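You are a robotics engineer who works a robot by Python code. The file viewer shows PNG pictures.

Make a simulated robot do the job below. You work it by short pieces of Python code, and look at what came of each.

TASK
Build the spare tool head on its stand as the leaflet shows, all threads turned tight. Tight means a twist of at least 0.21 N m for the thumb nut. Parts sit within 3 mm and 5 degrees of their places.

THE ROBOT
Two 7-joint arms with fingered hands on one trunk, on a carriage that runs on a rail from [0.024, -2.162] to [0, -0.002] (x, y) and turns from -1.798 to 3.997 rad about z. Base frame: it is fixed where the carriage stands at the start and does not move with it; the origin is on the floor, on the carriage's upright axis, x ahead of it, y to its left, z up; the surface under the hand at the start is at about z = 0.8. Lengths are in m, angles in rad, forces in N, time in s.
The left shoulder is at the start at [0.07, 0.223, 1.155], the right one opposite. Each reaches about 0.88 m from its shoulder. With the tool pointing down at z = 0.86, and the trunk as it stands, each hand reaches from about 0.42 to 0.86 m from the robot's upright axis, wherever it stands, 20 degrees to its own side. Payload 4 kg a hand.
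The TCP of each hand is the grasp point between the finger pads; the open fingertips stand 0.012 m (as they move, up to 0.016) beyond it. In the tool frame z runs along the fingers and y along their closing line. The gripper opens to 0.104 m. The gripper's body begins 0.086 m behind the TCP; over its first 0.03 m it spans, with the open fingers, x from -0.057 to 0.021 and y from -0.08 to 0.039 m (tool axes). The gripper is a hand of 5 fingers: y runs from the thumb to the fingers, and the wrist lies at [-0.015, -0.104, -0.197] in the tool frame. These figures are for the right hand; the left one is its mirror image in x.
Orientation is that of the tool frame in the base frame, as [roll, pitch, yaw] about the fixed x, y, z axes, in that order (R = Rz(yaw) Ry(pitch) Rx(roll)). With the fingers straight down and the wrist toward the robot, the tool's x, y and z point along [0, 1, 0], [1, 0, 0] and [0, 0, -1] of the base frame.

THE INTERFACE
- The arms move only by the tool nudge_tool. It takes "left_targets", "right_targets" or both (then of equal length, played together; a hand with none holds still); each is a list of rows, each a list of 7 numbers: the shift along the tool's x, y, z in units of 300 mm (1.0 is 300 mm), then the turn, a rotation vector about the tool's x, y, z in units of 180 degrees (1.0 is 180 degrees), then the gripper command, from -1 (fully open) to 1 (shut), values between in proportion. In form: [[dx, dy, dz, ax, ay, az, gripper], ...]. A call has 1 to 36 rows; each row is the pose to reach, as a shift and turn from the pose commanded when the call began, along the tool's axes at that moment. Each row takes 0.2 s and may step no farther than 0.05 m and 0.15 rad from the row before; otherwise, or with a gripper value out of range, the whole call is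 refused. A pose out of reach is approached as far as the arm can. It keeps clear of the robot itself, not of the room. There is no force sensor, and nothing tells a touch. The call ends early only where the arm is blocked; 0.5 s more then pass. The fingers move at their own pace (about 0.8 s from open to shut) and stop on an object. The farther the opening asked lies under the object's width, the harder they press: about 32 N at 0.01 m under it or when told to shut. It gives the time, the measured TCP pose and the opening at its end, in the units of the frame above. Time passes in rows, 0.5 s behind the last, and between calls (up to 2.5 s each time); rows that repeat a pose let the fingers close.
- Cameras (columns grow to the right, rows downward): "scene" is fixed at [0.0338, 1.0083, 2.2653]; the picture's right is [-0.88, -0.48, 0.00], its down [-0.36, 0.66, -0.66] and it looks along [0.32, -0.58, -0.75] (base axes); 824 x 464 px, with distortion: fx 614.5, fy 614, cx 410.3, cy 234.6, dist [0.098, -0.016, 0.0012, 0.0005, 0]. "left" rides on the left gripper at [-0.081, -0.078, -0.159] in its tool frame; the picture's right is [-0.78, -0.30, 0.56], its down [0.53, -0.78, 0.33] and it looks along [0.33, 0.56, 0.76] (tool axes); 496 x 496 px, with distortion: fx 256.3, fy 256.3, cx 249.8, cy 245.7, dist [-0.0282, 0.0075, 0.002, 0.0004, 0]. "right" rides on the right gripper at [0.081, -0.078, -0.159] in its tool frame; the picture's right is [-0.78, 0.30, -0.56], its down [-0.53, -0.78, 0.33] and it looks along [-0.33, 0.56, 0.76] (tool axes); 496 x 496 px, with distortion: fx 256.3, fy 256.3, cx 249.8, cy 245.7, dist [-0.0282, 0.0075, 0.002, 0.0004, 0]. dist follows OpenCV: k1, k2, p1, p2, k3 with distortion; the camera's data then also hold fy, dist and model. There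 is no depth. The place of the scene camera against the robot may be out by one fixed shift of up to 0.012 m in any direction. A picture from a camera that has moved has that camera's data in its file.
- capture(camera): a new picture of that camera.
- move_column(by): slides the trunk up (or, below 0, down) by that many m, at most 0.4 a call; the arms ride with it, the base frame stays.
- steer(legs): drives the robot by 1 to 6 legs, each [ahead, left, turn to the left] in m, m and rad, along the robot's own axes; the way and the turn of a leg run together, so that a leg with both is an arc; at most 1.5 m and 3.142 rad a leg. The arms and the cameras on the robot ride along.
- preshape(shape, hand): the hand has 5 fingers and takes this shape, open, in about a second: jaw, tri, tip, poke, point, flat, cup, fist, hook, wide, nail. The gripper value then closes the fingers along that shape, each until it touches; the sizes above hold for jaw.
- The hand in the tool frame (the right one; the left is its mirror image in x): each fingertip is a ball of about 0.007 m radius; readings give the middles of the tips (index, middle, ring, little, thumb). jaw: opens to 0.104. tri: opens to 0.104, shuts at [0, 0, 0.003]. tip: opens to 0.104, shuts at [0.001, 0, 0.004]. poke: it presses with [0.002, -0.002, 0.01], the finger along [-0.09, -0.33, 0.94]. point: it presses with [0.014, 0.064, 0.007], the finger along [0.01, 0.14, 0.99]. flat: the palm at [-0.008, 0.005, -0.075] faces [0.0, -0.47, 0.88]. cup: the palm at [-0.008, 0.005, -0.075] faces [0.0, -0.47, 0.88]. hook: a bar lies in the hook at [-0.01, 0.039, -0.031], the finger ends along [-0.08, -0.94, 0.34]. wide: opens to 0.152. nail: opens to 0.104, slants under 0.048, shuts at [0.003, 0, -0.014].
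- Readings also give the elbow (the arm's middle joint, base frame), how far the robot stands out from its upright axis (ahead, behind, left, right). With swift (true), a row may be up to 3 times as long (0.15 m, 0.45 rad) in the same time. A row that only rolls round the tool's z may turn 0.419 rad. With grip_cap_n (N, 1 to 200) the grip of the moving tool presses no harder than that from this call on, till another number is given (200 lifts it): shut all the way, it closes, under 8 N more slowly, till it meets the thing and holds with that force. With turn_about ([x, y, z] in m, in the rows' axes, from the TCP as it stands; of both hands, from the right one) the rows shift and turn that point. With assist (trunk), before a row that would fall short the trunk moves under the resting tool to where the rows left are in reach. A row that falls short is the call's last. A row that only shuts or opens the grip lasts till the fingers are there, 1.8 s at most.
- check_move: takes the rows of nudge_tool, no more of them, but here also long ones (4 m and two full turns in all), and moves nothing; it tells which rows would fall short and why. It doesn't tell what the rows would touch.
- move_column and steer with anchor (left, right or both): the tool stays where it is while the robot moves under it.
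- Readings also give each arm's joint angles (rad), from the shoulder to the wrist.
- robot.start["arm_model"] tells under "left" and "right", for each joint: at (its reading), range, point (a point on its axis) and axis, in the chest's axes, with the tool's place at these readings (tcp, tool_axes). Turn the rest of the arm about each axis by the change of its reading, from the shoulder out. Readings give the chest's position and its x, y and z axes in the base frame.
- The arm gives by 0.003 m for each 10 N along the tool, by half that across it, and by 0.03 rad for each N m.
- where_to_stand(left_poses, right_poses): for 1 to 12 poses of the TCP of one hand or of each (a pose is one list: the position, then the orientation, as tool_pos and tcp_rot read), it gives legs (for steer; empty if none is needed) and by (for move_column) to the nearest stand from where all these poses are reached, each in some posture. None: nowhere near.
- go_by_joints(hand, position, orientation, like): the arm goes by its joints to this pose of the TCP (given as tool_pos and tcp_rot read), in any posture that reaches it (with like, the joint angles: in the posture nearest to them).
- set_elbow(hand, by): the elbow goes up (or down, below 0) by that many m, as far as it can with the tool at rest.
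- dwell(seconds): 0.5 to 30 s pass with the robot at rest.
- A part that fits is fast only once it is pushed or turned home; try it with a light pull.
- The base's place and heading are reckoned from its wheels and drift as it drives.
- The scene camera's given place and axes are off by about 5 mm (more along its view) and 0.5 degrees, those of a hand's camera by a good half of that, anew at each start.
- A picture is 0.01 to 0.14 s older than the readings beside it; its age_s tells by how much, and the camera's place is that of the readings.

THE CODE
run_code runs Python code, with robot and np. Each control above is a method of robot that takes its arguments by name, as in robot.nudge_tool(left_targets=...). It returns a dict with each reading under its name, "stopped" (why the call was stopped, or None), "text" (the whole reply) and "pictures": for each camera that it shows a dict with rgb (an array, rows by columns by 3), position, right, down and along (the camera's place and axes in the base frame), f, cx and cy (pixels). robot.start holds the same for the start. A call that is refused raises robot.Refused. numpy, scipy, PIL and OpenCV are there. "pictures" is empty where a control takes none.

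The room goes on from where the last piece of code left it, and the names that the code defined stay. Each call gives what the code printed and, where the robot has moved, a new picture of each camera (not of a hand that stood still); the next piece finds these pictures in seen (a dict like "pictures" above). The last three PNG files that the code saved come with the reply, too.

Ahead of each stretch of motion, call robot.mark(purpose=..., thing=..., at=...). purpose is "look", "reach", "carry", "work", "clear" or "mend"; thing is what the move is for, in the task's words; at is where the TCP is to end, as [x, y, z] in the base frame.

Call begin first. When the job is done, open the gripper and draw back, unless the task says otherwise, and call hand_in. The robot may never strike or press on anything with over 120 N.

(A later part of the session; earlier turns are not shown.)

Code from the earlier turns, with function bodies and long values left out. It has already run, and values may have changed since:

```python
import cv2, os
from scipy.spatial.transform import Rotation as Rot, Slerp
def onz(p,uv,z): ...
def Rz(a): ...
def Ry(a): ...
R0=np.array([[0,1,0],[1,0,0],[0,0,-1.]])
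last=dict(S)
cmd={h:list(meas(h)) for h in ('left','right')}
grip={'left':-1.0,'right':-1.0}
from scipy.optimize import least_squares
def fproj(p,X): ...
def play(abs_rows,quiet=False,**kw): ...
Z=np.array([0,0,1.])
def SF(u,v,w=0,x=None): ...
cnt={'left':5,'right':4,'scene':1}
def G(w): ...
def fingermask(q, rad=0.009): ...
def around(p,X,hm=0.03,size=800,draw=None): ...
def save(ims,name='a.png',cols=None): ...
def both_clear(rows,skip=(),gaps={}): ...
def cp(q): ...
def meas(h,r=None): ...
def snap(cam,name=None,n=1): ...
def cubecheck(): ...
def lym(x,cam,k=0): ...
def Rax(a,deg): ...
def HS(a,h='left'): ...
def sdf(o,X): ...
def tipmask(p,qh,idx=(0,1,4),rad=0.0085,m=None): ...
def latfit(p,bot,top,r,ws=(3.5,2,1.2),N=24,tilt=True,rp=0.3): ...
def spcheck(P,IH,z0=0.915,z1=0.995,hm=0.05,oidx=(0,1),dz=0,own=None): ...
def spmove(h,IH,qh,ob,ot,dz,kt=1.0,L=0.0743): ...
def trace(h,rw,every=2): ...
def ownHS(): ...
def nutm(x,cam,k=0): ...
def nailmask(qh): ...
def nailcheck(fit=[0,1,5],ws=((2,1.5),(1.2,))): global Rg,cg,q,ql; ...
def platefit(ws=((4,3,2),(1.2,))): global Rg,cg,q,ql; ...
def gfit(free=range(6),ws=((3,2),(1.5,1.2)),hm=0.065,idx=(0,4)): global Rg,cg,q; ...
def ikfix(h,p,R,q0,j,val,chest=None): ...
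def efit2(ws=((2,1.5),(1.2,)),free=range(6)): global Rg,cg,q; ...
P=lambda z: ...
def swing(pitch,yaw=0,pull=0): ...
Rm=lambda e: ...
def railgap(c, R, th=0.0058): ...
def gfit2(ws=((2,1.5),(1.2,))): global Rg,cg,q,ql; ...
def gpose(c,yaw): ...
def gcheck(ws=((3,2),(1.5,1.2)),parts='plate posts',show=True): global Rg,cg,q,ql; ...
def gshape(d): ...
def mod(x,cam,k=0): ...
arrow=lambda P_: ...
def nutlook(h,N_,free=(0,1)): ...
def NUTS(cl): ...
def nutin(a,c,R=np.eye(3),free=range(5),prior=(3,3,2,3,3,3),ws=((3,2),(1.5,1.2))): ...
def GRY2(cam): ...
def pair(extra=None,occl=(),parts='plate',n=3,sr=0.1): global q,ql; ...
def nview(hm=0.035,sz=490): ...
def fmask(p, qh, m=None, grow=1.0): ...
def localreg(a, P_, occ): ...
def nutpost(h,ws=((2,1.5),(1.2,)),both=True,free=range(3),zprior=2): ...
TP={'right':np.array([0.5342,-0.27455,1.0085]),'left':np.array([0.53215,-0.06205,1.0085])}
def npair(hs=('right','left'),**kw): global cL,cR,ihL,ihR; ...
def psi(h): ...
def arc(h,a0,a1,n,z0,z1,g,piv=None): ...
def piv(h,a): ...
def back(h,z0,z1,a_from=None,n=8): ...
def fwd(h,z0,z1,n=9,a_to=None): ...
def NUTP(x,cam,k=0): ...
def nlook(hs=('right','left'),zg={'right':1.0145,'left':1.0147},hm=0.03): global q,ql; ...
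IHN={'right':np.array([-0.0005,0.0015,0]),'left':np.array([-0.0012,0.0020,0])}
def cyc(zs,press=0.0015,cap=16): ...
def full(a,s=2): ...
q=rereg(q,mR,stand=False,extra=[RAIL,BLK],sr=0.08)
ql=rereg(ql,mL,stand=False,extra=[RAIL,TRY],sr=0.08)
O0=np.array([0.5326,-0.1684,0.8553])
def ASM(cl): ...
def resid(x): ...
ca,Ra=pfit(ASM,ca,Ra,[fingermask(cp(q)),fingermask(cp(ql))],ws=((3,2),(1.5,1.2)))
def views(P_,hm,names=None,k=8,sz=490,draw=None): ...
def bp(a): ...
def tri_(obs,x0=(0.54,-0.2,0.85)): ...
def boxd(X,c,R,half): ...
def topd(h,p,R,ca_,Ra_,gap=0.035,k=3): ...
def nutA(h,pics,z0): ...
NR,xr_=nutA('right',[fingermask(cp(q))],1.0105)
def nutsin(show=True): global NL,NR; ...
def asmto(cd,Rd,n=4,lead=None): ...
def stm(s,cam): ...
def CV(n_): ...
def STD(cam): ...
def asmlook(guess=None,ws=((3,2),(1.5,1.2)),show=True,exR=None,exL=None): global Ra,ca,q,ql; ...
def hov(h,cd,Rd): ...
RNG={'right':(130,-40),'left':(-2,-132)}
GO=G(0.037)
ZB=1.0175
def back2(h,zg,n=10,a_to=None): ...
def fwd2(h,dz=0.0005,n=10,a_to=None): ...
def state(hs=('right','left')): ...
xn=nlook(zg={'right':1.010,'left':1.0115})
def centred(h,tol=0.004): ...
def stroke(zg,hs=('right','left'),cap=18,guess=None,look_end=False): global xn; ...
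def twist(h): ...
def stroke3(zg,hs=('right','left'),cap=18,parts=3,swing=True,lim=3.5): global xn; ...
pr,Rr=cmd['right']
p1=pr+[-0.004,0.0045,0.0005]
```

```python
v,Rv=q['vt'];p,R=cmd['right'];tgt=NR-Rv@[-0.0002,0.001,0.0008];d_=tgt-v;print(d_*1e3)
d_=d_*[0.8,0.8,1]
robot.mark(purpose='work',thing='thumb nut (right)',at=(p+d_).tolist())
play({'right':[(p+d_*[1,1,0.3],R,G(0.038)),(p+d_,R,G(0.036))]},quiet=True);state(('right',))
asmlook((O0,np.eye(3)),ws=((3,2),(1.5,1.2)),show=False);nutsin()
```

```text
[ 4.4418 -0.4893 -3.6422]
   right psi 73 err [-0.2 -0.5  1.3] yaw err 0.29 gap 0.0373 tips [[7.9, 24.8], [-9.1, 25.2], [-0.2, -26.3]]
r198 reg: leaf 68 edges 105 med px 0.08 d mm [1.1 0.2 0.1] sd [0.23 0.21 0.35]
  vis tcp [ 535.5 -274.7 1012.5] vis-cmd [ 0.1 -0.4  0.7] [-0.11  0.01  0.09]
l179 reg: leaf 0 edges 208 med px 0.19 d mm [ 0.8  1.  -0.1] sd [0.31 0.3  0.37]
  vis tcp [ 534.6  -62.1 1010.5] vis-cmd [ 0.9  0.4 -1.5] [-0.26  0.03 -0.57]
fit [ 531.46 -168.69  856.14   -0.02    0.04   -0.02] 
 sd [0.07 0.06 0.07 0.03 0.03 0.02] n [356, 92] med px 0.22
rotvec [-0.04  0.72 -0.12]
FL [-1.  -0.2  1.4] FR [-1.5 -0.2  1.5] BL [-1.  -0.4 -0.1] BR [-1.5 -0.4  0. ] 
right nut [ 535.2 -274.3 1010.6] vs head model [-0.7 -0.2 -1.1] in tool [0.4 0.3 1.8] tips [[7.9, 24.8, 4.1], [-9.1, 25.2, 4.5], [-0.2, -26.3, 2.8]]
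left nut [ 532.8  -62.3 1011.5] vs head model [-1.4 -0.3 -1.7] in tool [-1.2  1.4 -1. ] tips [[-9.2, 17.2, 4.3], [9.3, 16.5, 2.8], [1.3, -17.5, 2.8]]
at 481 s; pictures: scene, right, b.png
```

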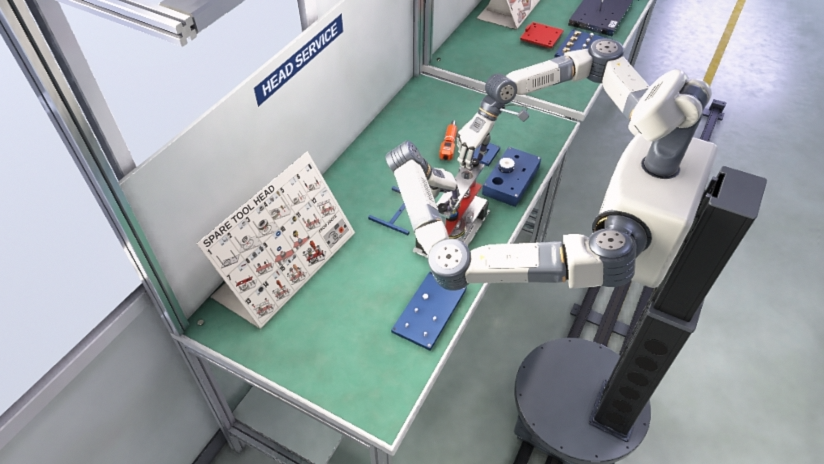

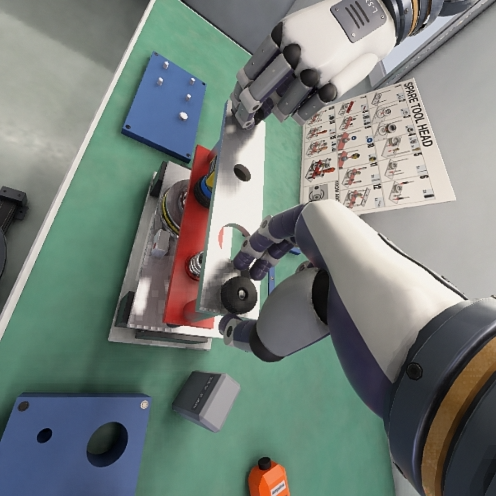

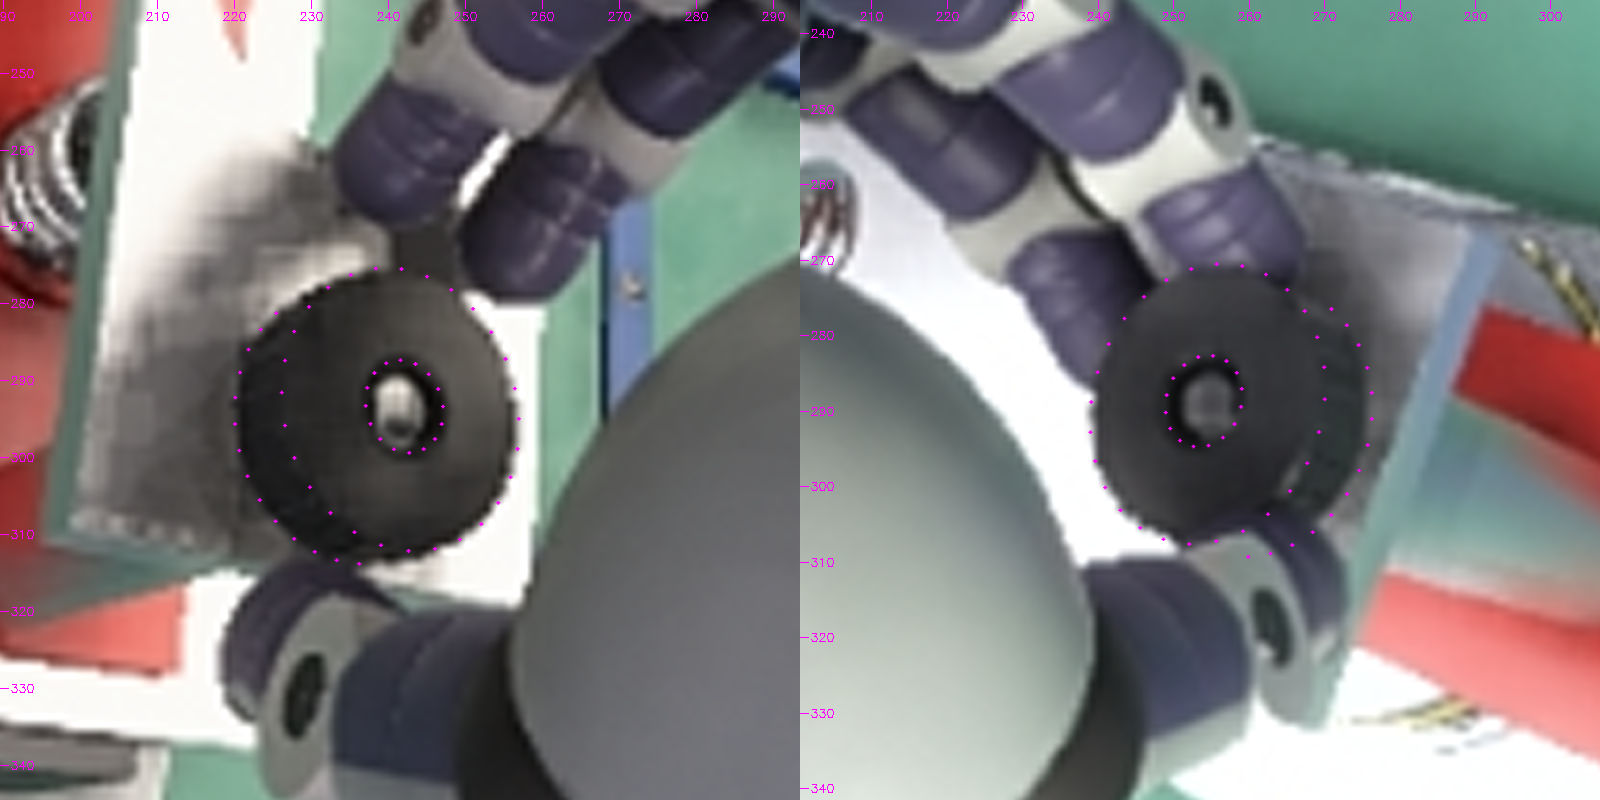

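```python
p,R=cmd['right'];p1=p-Z*0.0013
play({'right':[(p1,R,G(0.03)),(p1,R,1.0)]},grip_cap_n=14,quiet=True);state(('right',))
both_clear({'left':back2('left',1.0116)},skip=('postR','postL','grey','silR','silL'),gaps={'right':0.02})
robot.mark(purpose='work',thing='thumb nut (left)',at=TP['left'].tolist())
print(stroke3({'left':1.0114},hs=('left',),parts=3));state(('right',))
```

```text
right psi 73 err [ 1.1 -0.2 -0.6] yaw err 0.40 gap 0.0218 tips [[7.2, 15.6], [-10.0, 15.0], [-0.5, -19.8]]
rows {'left': 11} [(23.4, 'left', 'cube', 'middle', 0), (56.7, 'left', 'lenstop', 'middle', 0), (62.7, 'left', 'bluering', 'middle', 0), (70.8, 'left', 'lens', 'middle', 0)] {'left': np.float64(0.0001)} {'left': [1.3, 0.7, -1.3, 2.1, 0.8, -1.6, 1.3]}
l180 reg: leaf 38 edges 210 med px 0.15 d mm [-0.7 -0.1  1.2] sd [0.06 0.15 0.15]
  vis tcp [ 529.7  -60.9 1012.7] vis-cmd [-0.5  0.9  1.3] [-0.15 -0.27 -0.16]
left nut [ 532.3  -61.5 1011.3] in tool [-0.5  2.6  1.4] tips [[-8.7, 26.4, 3.6], [8.8, 26.2, 3.9], [0.4, -26.1, 3.4]] 0.0375
   left psi -45 err [ 0.8 -2.   0.5] yaw err -0.28 gap 0.0189 tips [[-10.1, 17.2], [10.0, 14.1], [0.5, -17.5]]
     twist left [-0.55 -0.28]
   left psi -89 err [ 0.3 -3.  -0.4] yaw err -0.09 gap 0.0193 tips [[-9.1, 17.1], [10.0, 14.1], [1.4, -17.7]]
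     twist left [-0.95 -0.09]
   left psi -132 err [ 0.7 -1.4 -0.7] yaw err -0.42 gap 0.0187 tips [[-9.4, 16.4], [8.7, 16.0], [-0.1, -17.9]]
     twist left [-0.25 -0.42]
l181 reg: leaf 0 edges 163 med px 0.18 d mm [-0.   0.3 -2.3] sd [0.27 0.25 0.38]
  vis tcp [ 534.6  -62.6 1009.1] vis-cmd [ 0.9 -0.1 -2.3] [-0.63  0.21 -0.46]
left nut [ 532.5  -63.1 1008.2] in tool [-1.3  1.8  0.9] tips [[-9.4, 16.4, 4.9], [8.7, 16.0, 4.4], [-0.1, -17.9, 2.5]] 0.0187
['left']
   right psi 73 err [ 1.4  0.  -0.3] yaw err 0.29 gap 0.0192 tips [[9.6, 15.0], [-8.8, 13.5], [0.1, -19.8]]
at 491 s; pictures: scene, right, a.png
```

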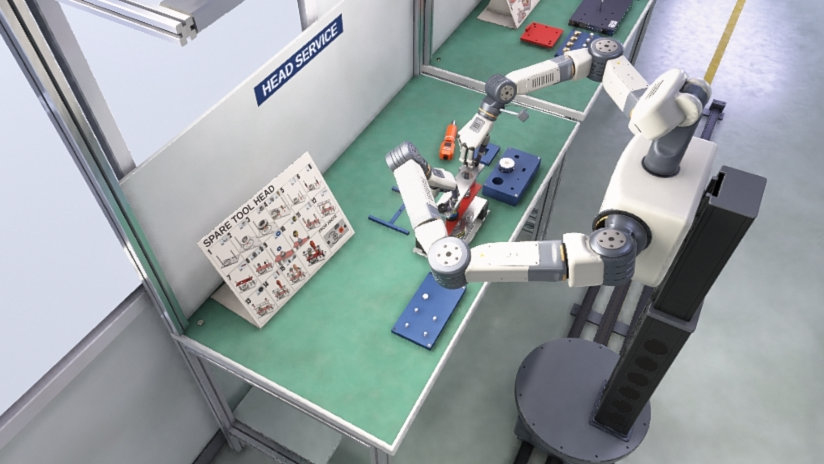

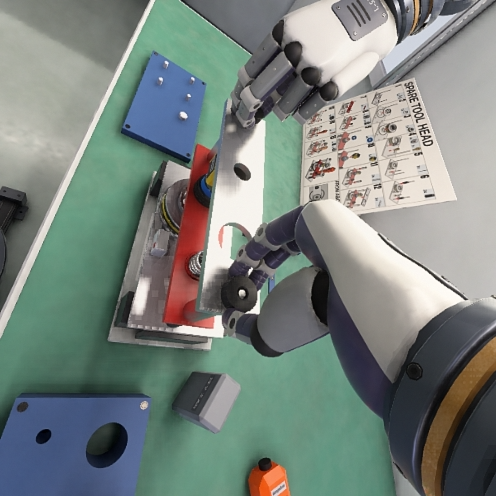

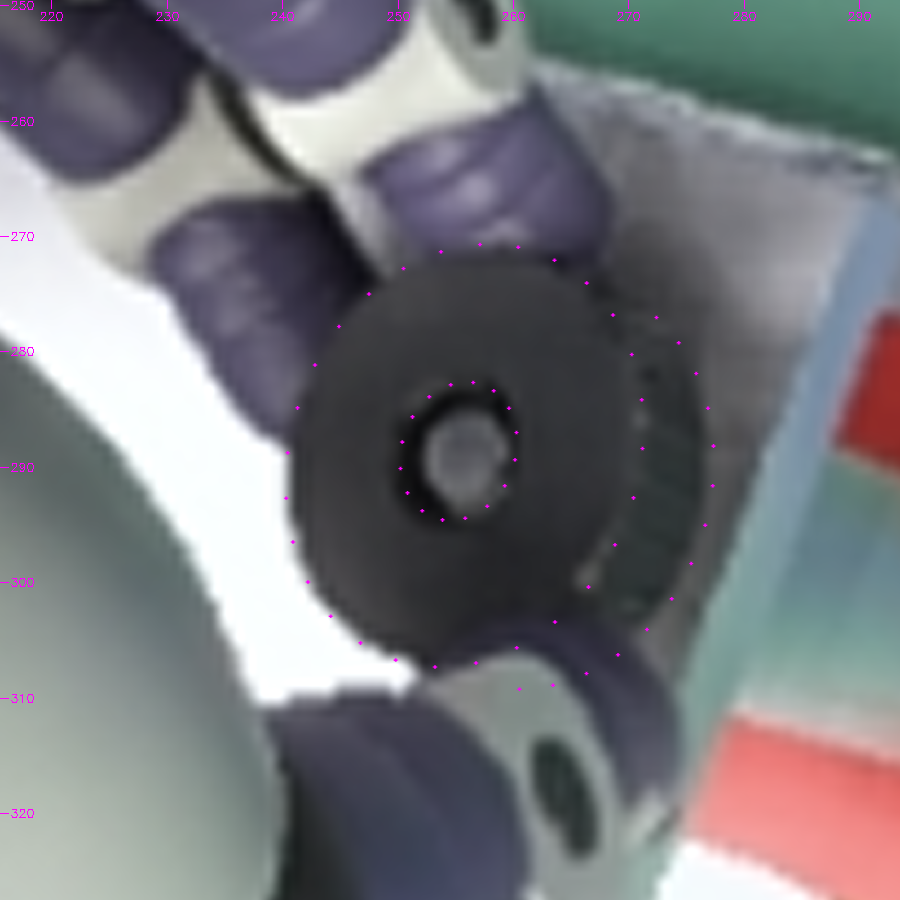

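```python
def seek(h,zg,parts=4,cap=18,lim=3.0):
    global xn
    play({h:back2(h,zg)},quiet=True);xn=nlook((h,),zg={'right':1.009,'left':1.0105})
    if not centred(h): print('NOT CENTRED');return None
    a0=psi(h)
    for k in range(1,parts+1):
        r_=fwd2(h,0,3,a0+(RNG[h][1]-a0)*k/parts);play({h:r_ if k==1 else r_[1:]},grip_cap_n=cap,quiet=True);state((h,));tw=twist(h);print('     twist',np.round(tw,2))
        if tw[0]>lim:
            p,R=cmd[h];play({h:[(p,R,GO)]},quiet=True);return True
    return False
hit=seek('left',1.0110);print(hit)
xn=nlook(('left',),zg={'left':1.0095})
```

```text
Traceback (most recent call last):
  File "code352", line 11, in <module>
    hit=seek('left',1.0110);print(hit)
  File "code352", line 3, in seek
    play({h:back2(h,zg)},quiet=True);xn=nlook((h,),zg={'right':1.009,'left':1.0105})
    ~~~~^^^^^^^^^^^^^^^^^^^^^^^^^^^^
  File "code17", line 7, in play
    r=upd(robot.nudge_tool(**a,**kw))
          ~~~~~~~~~~~~~~~~^^^^^^^^^^
Refused: row 3 steps farther than a row can; nothing moved
at 491 s; pictures: scene
```

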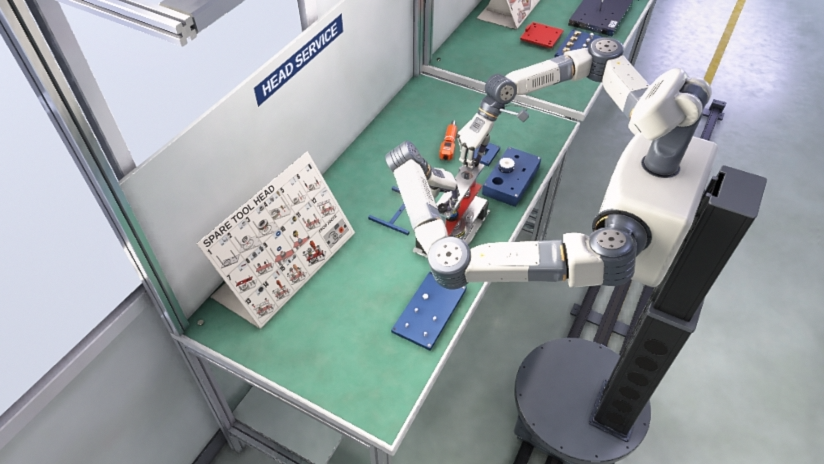

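```python
def back2(h,zg,n=10,a_to=None):
    a0=psi(h);a1=RNG[h][0] if a_to is None else a_to;out=[]
    if grip[h]>0.6: out+=[(cmd[h][0].copy(),cmd[h][1].copy(),GO)]
    ts=np.r_[0.03,np.linspace(0.03,0.98,n-1)[1:],1.0];zs=np.r_[ZB-0.001,[ZB]*(n-3),ZB-0.001,zg]
    for t,z_ in zip(ts,zs): out+=arc(h,a0+(a1-a0)*t,a0+(a1-a0)*t,1,z_,z_,GO,piv)
    return out
hit=seek('left',1.0110);print(hit)
xn=nlook(('left',),zg={'left':1.0095})
```

```text
l182 reg: leaf 38 edges 206 med px 0.14 d mm [-0.6  0.3  0.9] sd [0.06 0.14 0.16]
  vis tcp [ 529.8  -61.5 1011.7] vis-cmd [-0.5  0.2  0.7] [-0.03 -0.17 -0.14]
left nut [ 531.8  -61.5 1011.1] in tool [0.1 2.  0.6] tips [[-9.5, 25.8, 3.8], [9.5, 25.8, 3.6], [0.5, -26.2, 2.8]] 0.0387
   left psi -34 err [ 0.8 -1.3 -1.1] yaw err 0.06 gap 0.0204 tips [[-9.1, 17.0], [9.2, 15.6], [-1.2, -18.9]]
     twist [1.25 0.06]
   left psi -67 err [-0.1 -2.2 -0.6] yaw err -0.16 gap 0.0203 tips [[-9.1, 17.0], [9.1, 14.9], [-2.2, -17.8]]
     twist [ 2.2  -0.16]
   left psi -100 err [ 1.2 -2.7 -0.6] yaw err -0.37 gap 0.02 tips [[-8.7, 18.6], [9.1, 14.9], [-2.2, -17.8]]
     twist [ 2.4  -0.37]
   left psi -132 err [ 0.9 -3.3 -1. ] yaw err -0.13 gap 0.0183 tips [[-8.2, 15.9], [9.4, 9.9], [2.7, -14.6]]
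     twist [-2.1  -0.13]
False
l183 reg: leaf 0 edges 165 med px 0.16 d mm [ 1.3  0.3 -1.8] sd [0.3  0.22 0.33]
  vis tcp [ 536.   -62.9 1008.4] vis-cmd [ 2.2 -0.4 -2.6] [-0.32  0.22 -0.13]
left nut [ 532.5  -63.2 1008.6] in tool [-2.4  2.5 -0.2] tips [[-8.2, 15.9, 4.6], [9.4, 9.9, 2.7], [2.7, -14.6, 1.0]] 0.0183
at 500 s; pictures: scene, a.png
```

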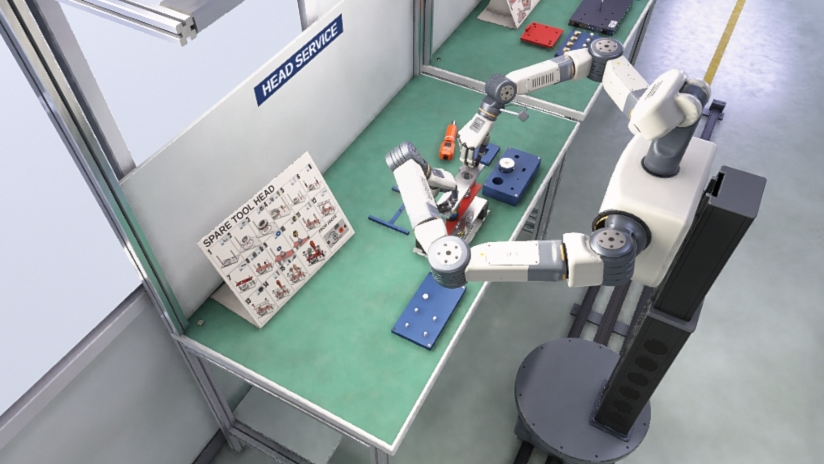

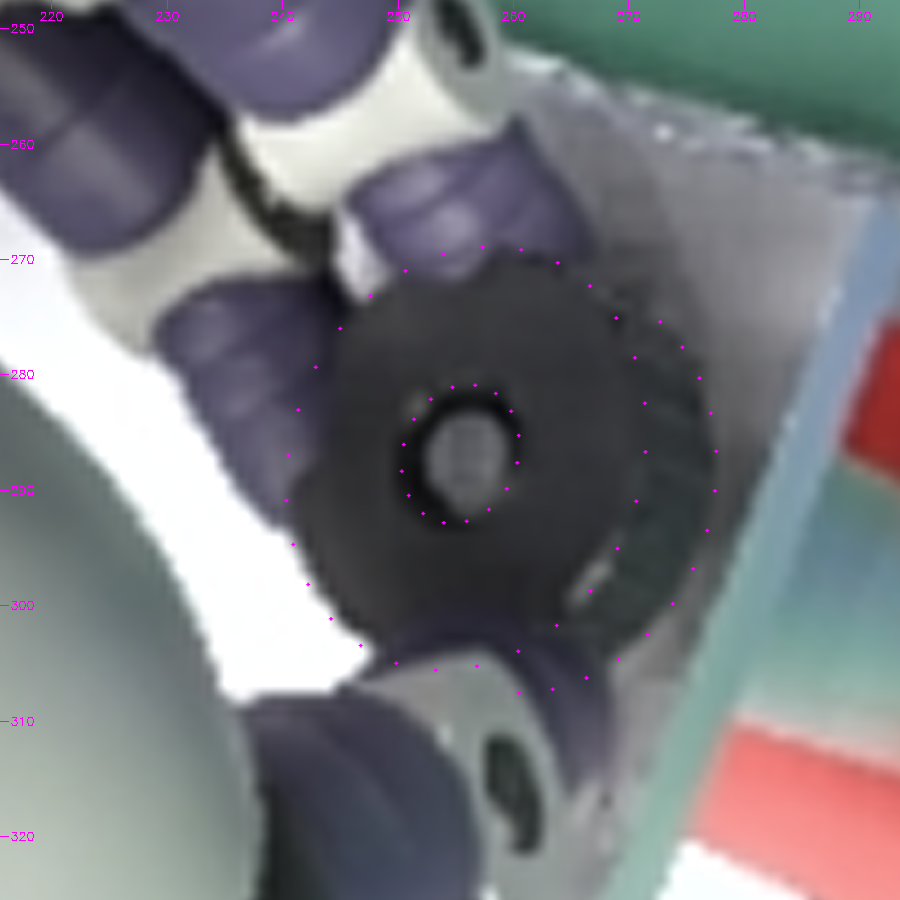

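```python
play({'left':back2('left',1.0112,6,a_to=-65)},quiet=True);state()
asmlook((O0,np.eye(3)),ws=((3,2),(1.5,1.2)),show=False);nutsin()
```

```text
right psi 73 err [ 1.2 -0.3 -0.3] yaw err 0.29 gap 0.0165 tips [[7.7, 12.2], [-8.3, 10.3], [-0.4, -17.6]]
   left psi -65 err [ 0.1 -0.8  0.3] yaw err -0.09 gap 0.0386 tips [[-7.7, 25.7], [8.8, 26.6], [0.5, -25.6]]
r199 reg: leaf 69 edges 104 med px 0.09 d mm [0.5 1.2 1.1] sd [0.24 0.21 0.36]
  vis tcp [ 536.  -274.8 1011.2] vis-cmd [ 0.6 -0.4  0.8] [-0.09  0.07  0.11]
l184 reg: leaf 2 edges 211 med px 0.21 d mm [-0.  -0.3  1.5] sd [0.31 0.2  0.24]
  vis tcp [ 532.4  -60.1 1011.1] vis-cmd [ 0.4  1.3 -0.1] [ 0.02 -0.35 -0.08]
fit [ 531.27 -168.01  855.51   -0.03    0.06   -0.04] 
 sd [0.06 0.04 0.06 0.03 0.03 0.02] n [374, 340] med px 0.35
rotvec [0.14 0.67 0.12]
FL [-1.7  0.3  1.1] FR [-1.2  0.3  0.5] BL [-1.7  0.6 -0.3] BR [-1.2  0.6 -0.9] 
right nut [ 535.4 -273.5 1010.7] vs head model [-0.6  0.4 -0.1] in tool [1.  1.  0.5] tips [[7.7, 12.2, 3.9], [-8.3, 10.3, 2.6], [-0.4, -17.6, 2.3]]
left nut [ 530.9  -62.2 1011.4] vs head model [-2.5 -0.4 -1.5] in tool [-2.2  1.2 -0.4] tips [[-7.7, 25.7, 3.6], [8.8, 26.6, 3.0], [0.5, -25.6, 2.4]]
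at 503 s; pictures: scene, left, b.png
```

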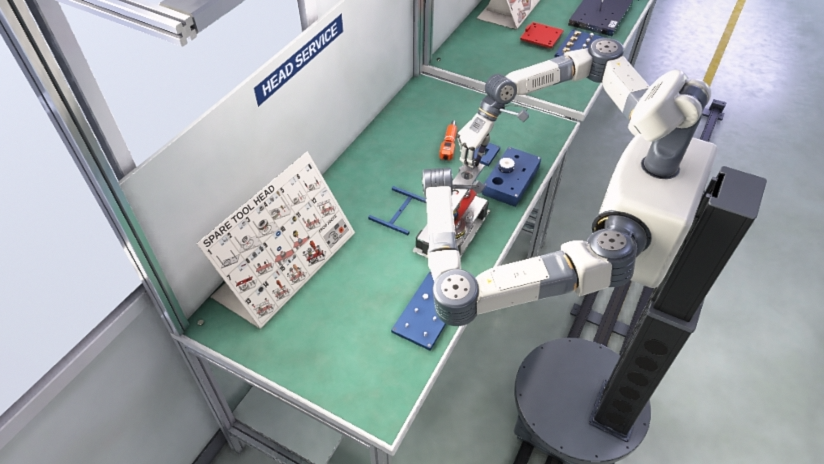

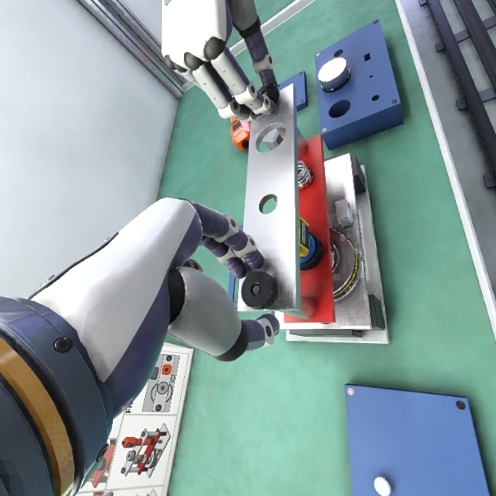

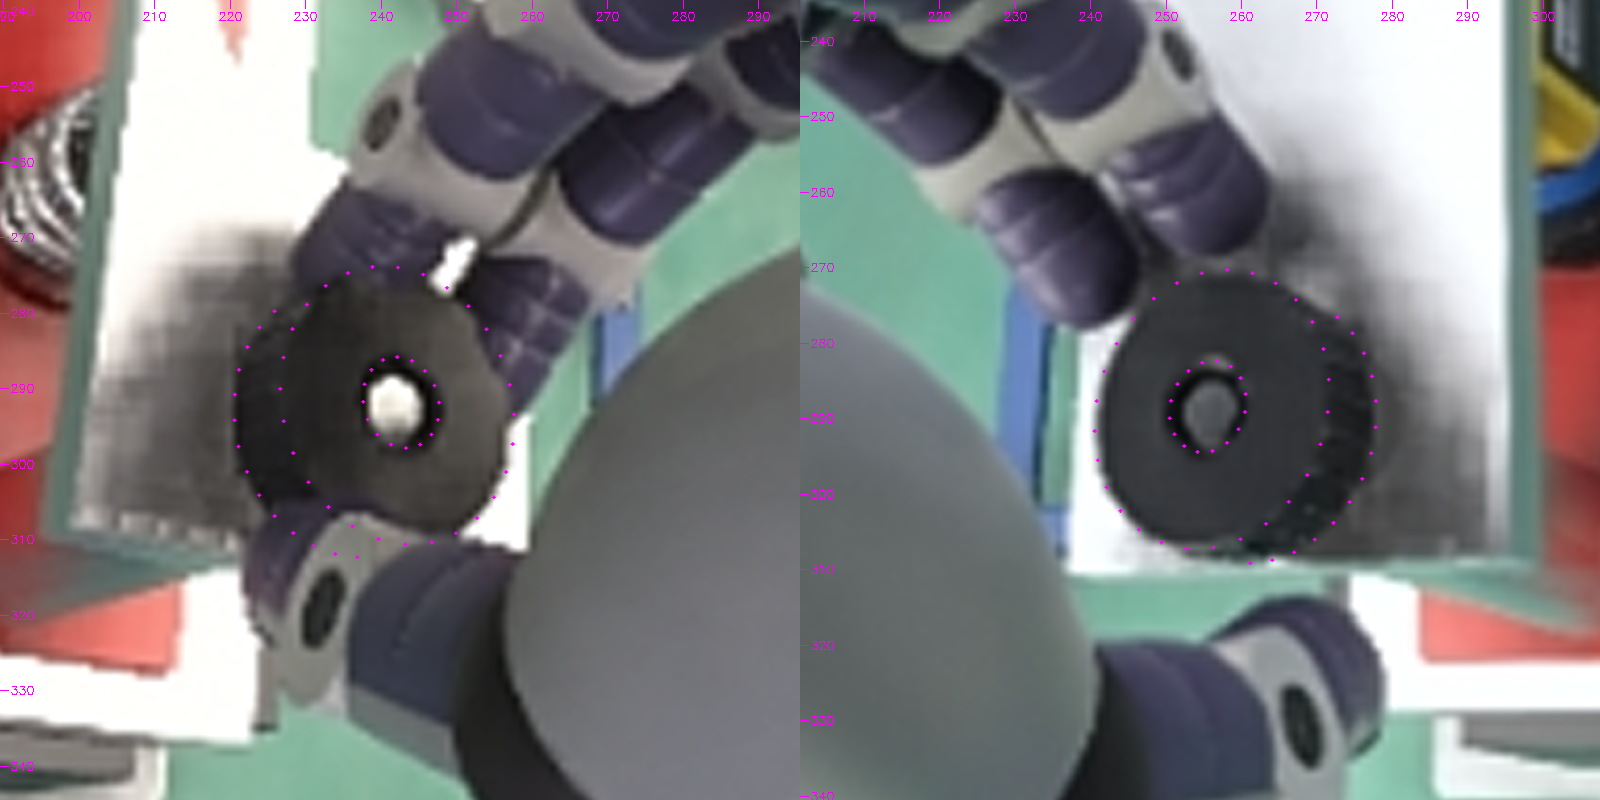

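```python
def tighten(h,ih,steps=4,da=10,cap=30):
    p,R=cmd[h];c=p+R@ih;a0=psi(h)
    play({h:[(p,R,1.0)]},grip_cap_n=cap,quiet=True);state((h,));J=[np.array(last[h+'_joint angles'])]
    for k in range(1,steps+1):
        R1=Rz(a0-da*k)@R0;play({h:[(c-R1@ih,R1,1.0)]},quiet=True);state((h,));t=np.array(last[h+'_fingertips'])*1e3
        if twist(h)[0]>7 or last[h+'_finger_gap']<0.011 or abs(t[4,0])>8: break
    cnt[h]+=1;n1=h[0]+str(cnt[h]);snap(h,n1,1)
    p,R=cmd[h];play({h:[(p,R,GO)]},quiet=True);state((h,))
    cnt[h]+=1;n2=h[0]+str(cnt[h]);snap(h,n2,1);return n1,n2
p,R=cmd['left'];play({'left':[(p+R@[-0.0014,-0.0003,0],R,G(0.033))]},quiet=True)
nL=tighten('left',np.array([-0.0008,0.0015,0]))
def yawdiff(n1,n2):
    a,b=CV(n1),CV(n2);h=a['hand']
    m=cv2.dilate(fingermask(cp(a))['mask'].astype(np.uint8),np.ones((15,15),np.uint8))
    g1,g2=[cv2.cvtColor(np.array(x['rgb']).astype('uint8'),cv2.COLOR_RGB2GRAY) for x in(a,b)]
    P1=cv2.goodFeaturesToTrack(g1,300,0.01,6,mask=(1-m).astype('uint8'));P2,st,_=cv2.calcOpticalFlowPyrLK(g1,g2,P1,None,winSize=(15,15),maxLevel=2)
    P1,P2=P1[st[:,0]==1,0],P2[st[:,0]==1,0];W=np.array([onz(a,u_,0.81) for u_ in P1]);k=(np.linalg.norm(W-a['position'],axis=1)<0.7)&(W[:,0]>0.36)&(W[:,0]<1.0);W,P2=W[k],P2[k]
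    def res(x):
        c=dict(a);dR=Rot.from_rotvec(np.radians(x[3:])).as_matrix();c['position']=a['vt'][0]+dR@(a['position']-a['vt'][0])+x[:3]/1e3;c['right'],c['down'],c['along']=[dR@a[k_] for k_ in('right','down','along')]
        return np.r_[(fproj(c,W)-P2).ravel()/0.15,x[:3]/2]
    s_=least_squares(res,np.zeros(6),loss='cauchy');print('hand sprang by',s_.x.round(2),len(W))
try: yawdiff(*nL)
except Exception as e: print('ERR',e)
save([around(CV(n_),TP['left'],0.035,800) for n_ in nL],'a.png')
```

```text
left psi -65 err [ 3.8  0.4 -1.2] yaw err -0.15 gap 0.0162 tips [[-9.2, 16.3], [8.2, 7.9], [-0.7, -13.2]]
   left psi -75 err [4.7 1.6 2.7] yaw err 0.05 gap 0.0063 tips [[-8.3, 2.2], [9.6, -8.9], [-1.6, 16.7]]
   left psi -75 err [3.  1.  3.7] yaw err 0.28 gap 0.037 tips [[-8.5, 25.1], [9.6, 26.4], [0.2, -27.4]]
hand sprang by [-1.5   4.13  2.07 -0.54  0.07  0.37] 148
at 508 s; pictures: scene, right, left, a.png
```

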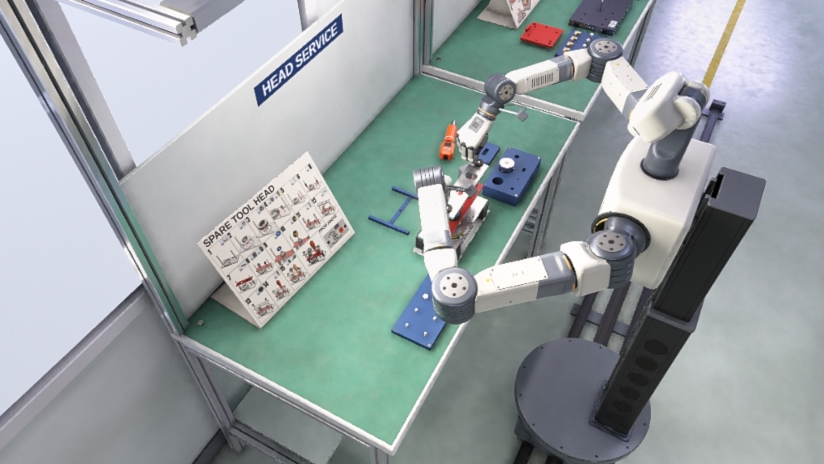

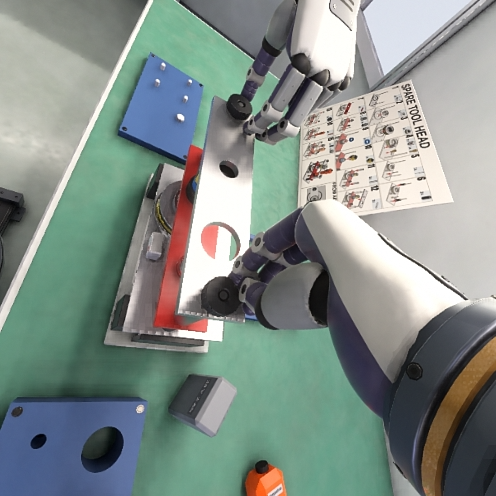

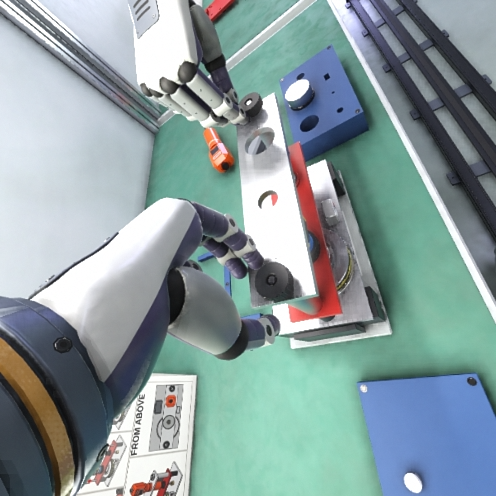

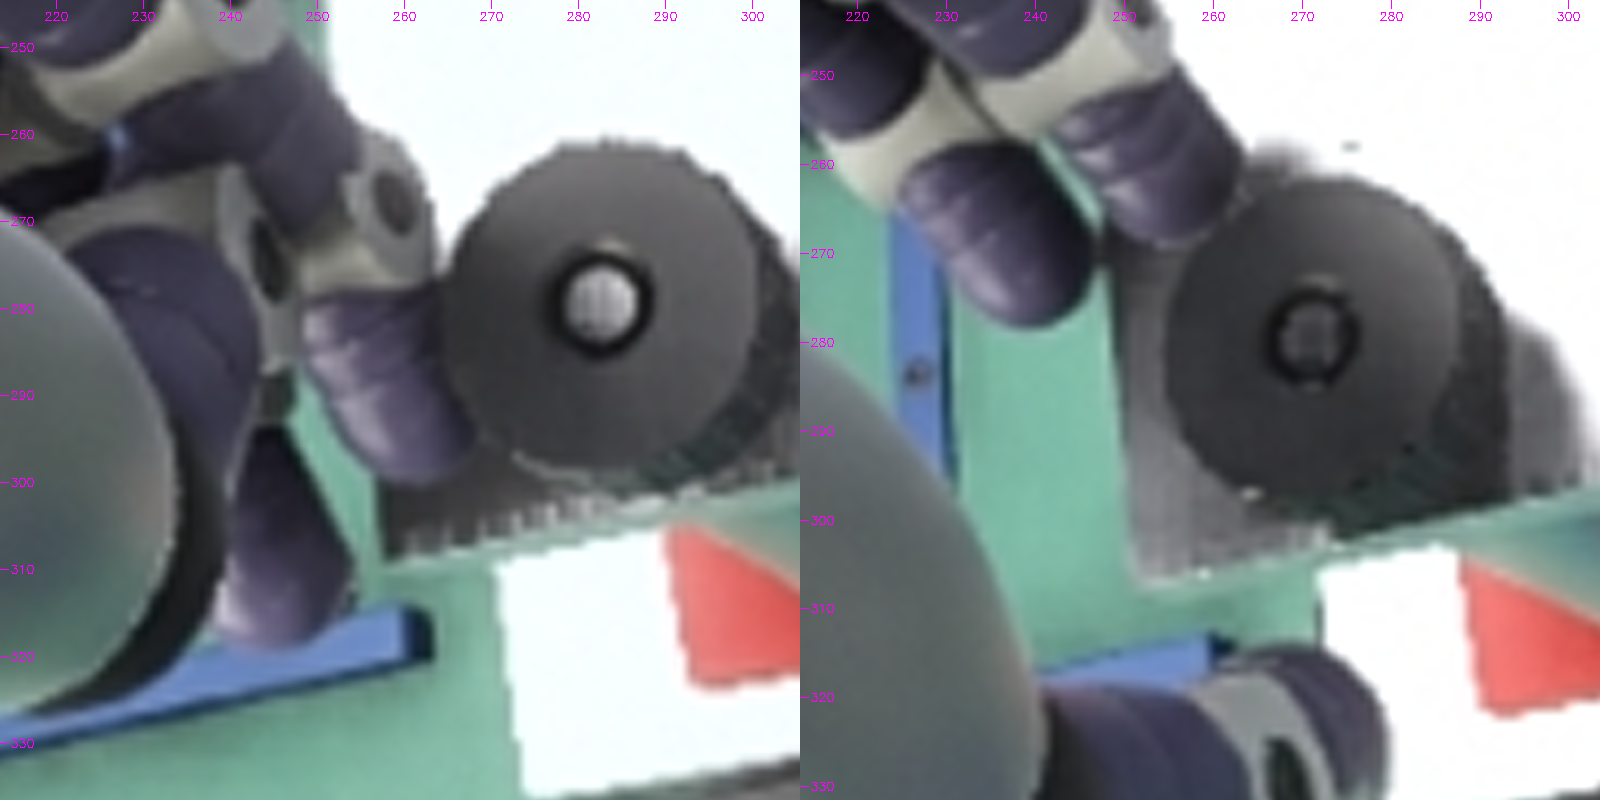

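```python
state()
Rt_=Ry(-6);Fe=SF(-50,-44,-7)
asmlook((Fe+Rt_@(O0-Fe),Rt_),ws=((6,5,4),(3,2),(1.5,1.2)))
print(topd('left',*ql['vt'],ca,Ra,0.037));print(topd('right',*q['vt'],ca,Ra,0.002))
save([around(q,TP['right'],0.06,900),around(ql,TP['right'],0.06,900)],'b.png')
```

```text
right psi 73 err [1.4 2.3 2.9] yaw err 0.11 gap 0.0 tips [[7.4, 4.7], [-9.7, -7.0], [0.7, 7.2]]
   left psi -75 err [3.  1.  3.7] yaw err 0.28 gap 0.037 tips [[-8.5, 25.1], [9.6, 26.4], [0.2, -27.4]]
r200 reg: leaf 68 edges 104 med px 0.08 d mm [ 1.1  1.  -0.4] sd [0.25 0.21 0.37]
  vis tcp [ 538.1 -271.1 1014.4] vis-cmd [2.7 3.2 3.9] [ 0.11 -0.2   0.01]
l187 reg: leaf 4 edges 180 med px 0.19 d mm [ 0.1 -0.2 -0.2] sd [0.34 0.23 0.28]
  vis tcp [ 534.   -58.1 1014. ] vis-cmd [3.1 3.7 2.8] [-0.42 -0.41  0.27]
fit [ 530.99 -169.22  859.22    0.01   -0.01   -0.05] 
 sd [0.06 0.05 0.06 0.02 0.03 0.02] n [367, 373] med px 0.33
rotvec [ 0.03 -4.46  0.1 ]
FL [-1.1 -0.9  0.1] FR [-0.7 -0.9  0.1] BL [-1.5 -0.7  9.4] BR [-1.1 -0.7  9.5] 
[('middle', np.float64(0.2), [30.0, 88.0, 12.0]), ('index', np.float64(0.7), [13.0, 84.0, 13.0]), ('index', np.float64(2.9), [14.0, 81.0, 21.0])]
[('thumb', np.float64(-7.7), [14.0, -110.0, 14.0]), ('index', np.float64(-6.9), [11.0, -92.0, 13.0]), ('thumb', np.float64(-5.9), [13.0, -117.0, 26.0])]
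at 508 s; pictures: a.png, b.png
```

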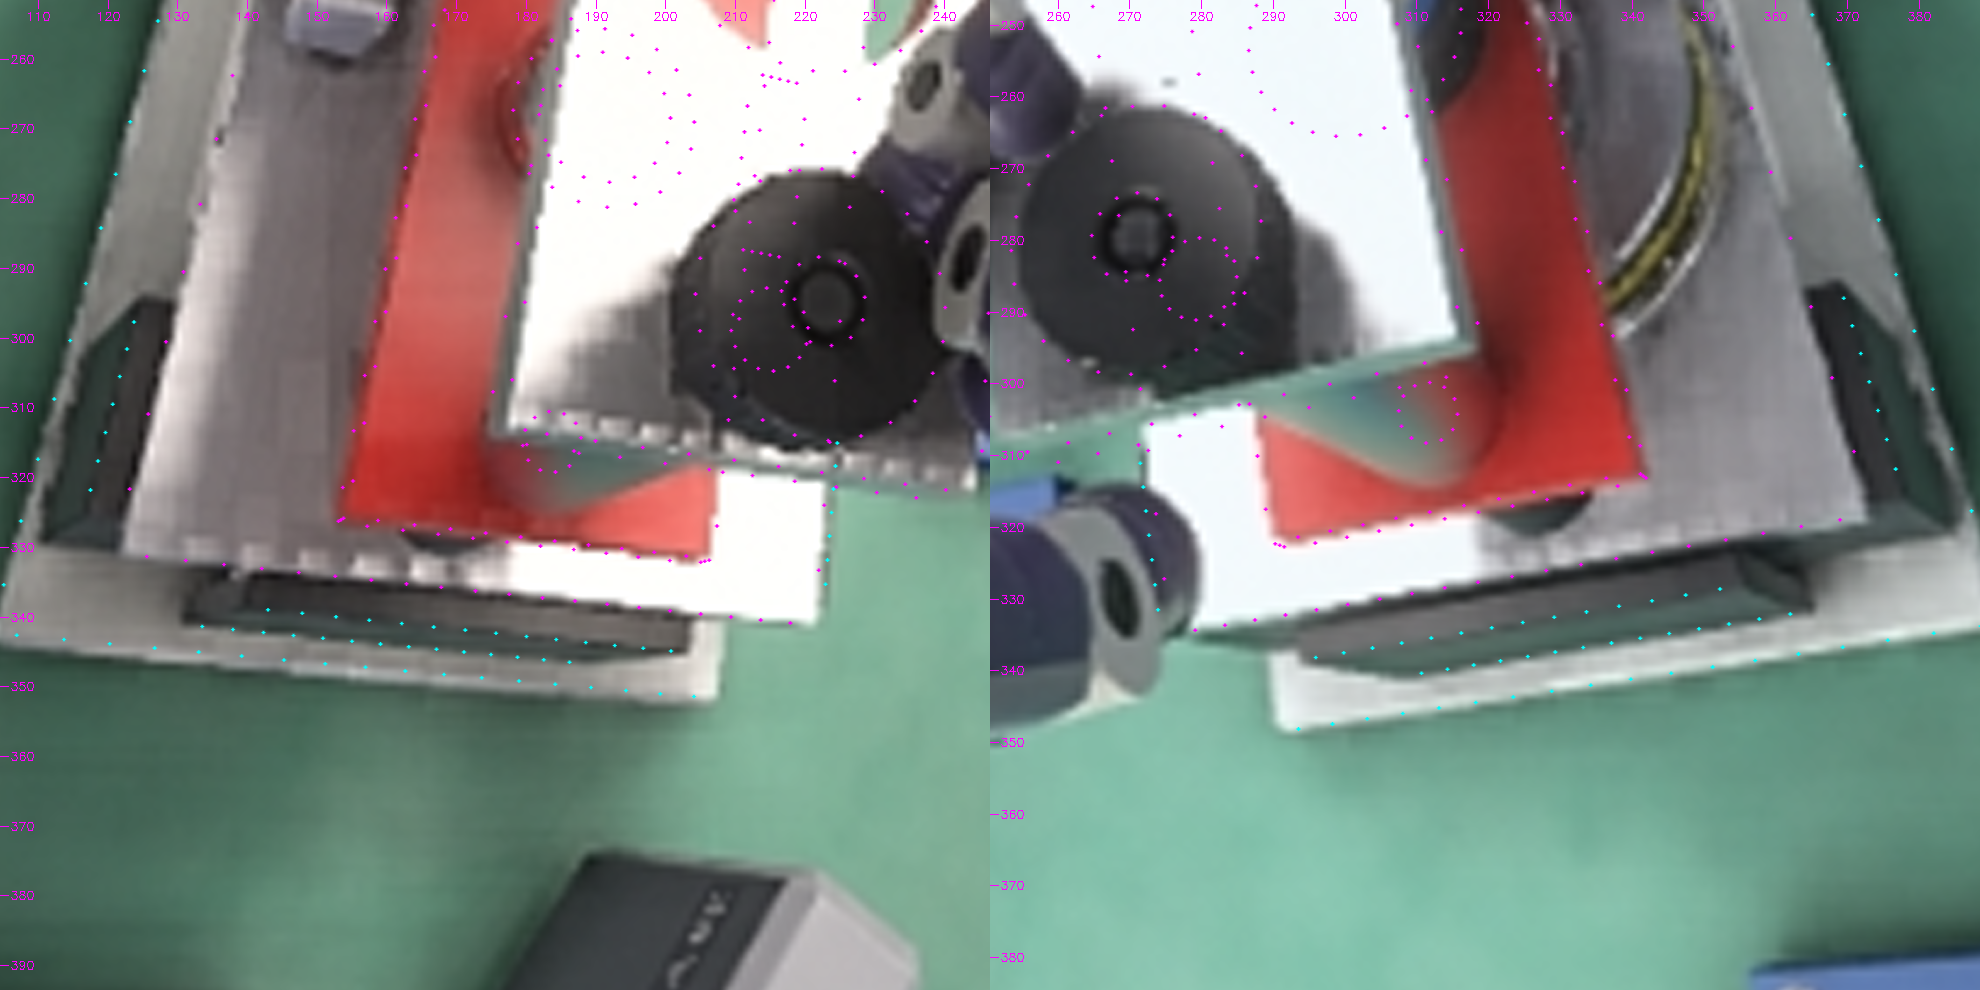

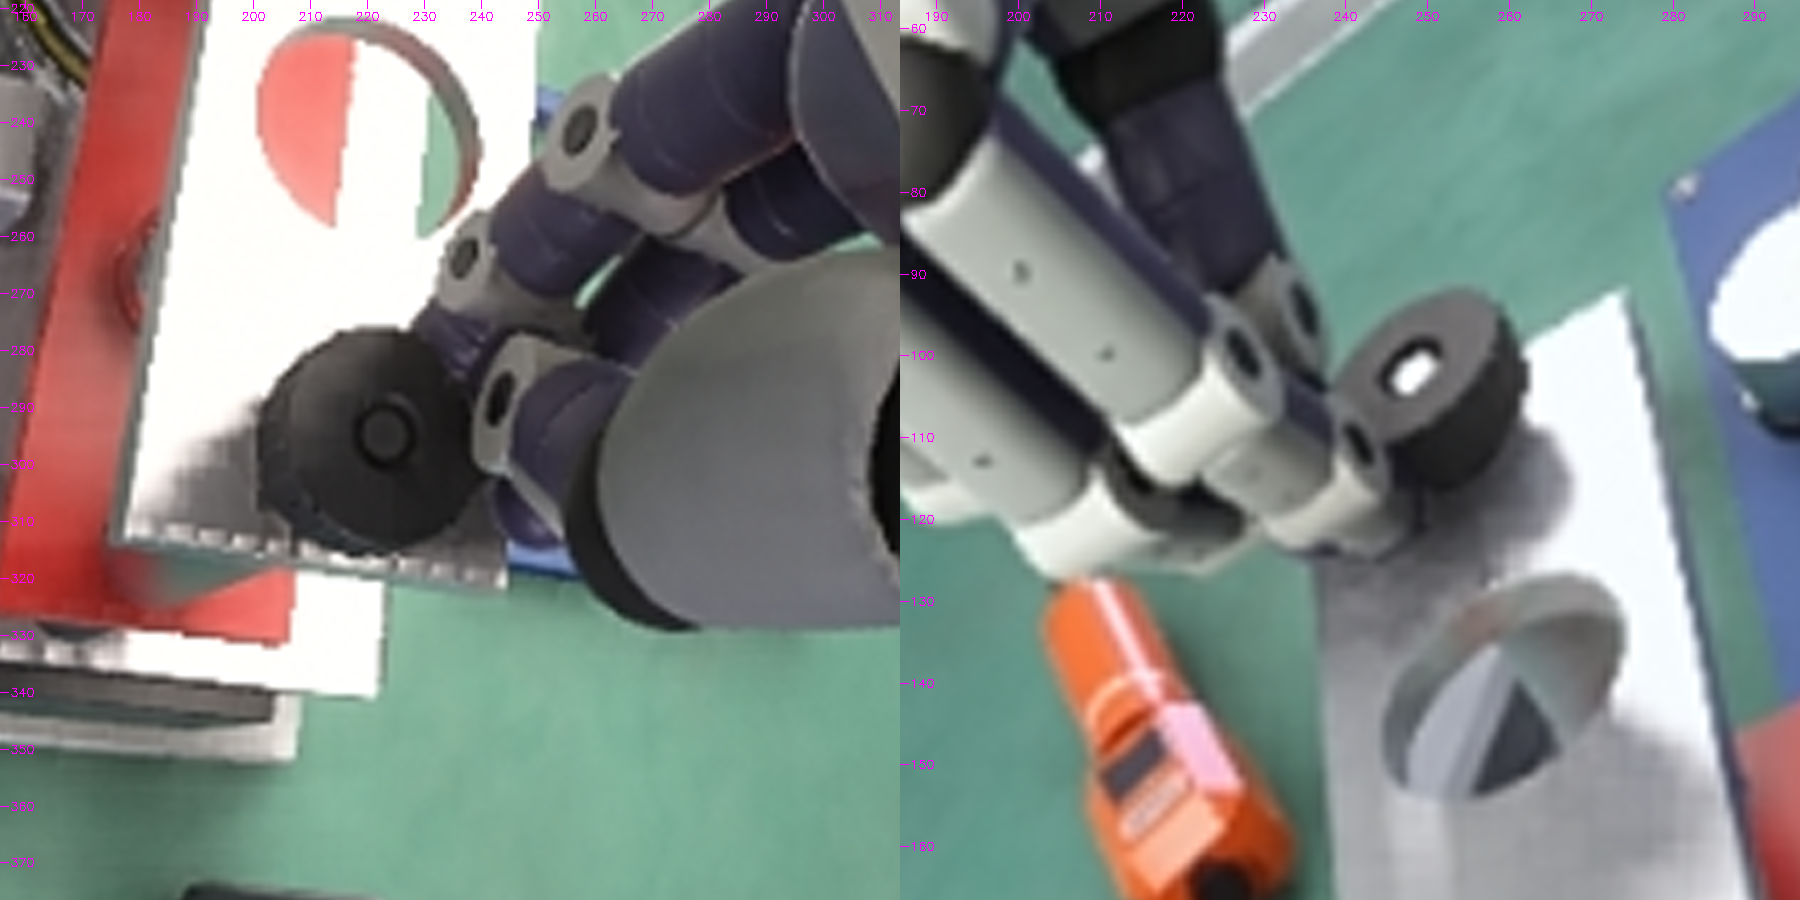

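```python
pr,Rr=cmd['right'];pl,Rl=cmd['left']
robot.mark(purpose='mend',thing='tool head (let it settle in its stand)',at=(pr+[0.022,0,0.002]).tolist())
rw={'right':[(pr+[x_,0.001,z_],Rr,1.0) for x_,z_ in((0.003,0.002),(0.006,0.002),(0.009,0.0015),(0.0115,0.001),(0.014,0.001),(0.016,0.001),(0.018,0.001),(0.021,0.002),(0.025,0.003))],
    'left':[(pl+[0.0005,0,0.004],Rl,G(0.04)),(pl+[0.001,0,0.006],Rl,G(0.04))]}
play(rw,quiet=True);state()
asmlook((O0,np.eye(3)),ws=((4,3),(2,1.5),(1.2,)))
```

```text
right psi 73 err [-1.  -0.4  0.6] yaw err 0.23 gap 0.0 tips [[6.5, 0.5], [-10.2, -6.4], [0.8, 11.4]]
   left psi -75 err [-0.3 -0.2 -0.6] yaw err -0.12 gap 0.0403 tips [[-8.9, 27.0], [9.7, 27.4], [-0.7, -27.8]]
r201 reg: leaf 70 edges 107 med px 0.08 d mm [ 1.5  0.6 -0.3] sd [0.23 0.21 0.34]
  vis tcp [ 560.2 -272.8 1013.4] vis-cmd [-0.2  0.5 -0.1] [-0.09  0.04  0.1 ]
l188 reg: leaf 4 edges 193 med px 0.19 d mm [-1.3  1.2 -0.1] sd [0.32 0.22 0.27]
  vis tcp [ 532.   -59.7 1017. ] vis-cmd [ 0.1  2.1 -0.2] [-0.09 -0.05 -0.11]
fit [ 531.38 -169.03  855.39    0.      0.01   -0.01] 
 sd [0.06 0.04 0.05 0.02 0.03 0.02] n [397, 385] med px 0.33
rotvec [-0.03  0.09  0.08]
FL [-1.4 -0.7  0.1] FR [-1.1 -0.7  0.2] BL [-1.4 -0.5 -0.1] BR [-1.1 -0.5  0. ]
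at 511 s; pictures: scene, right, left, a.png
```

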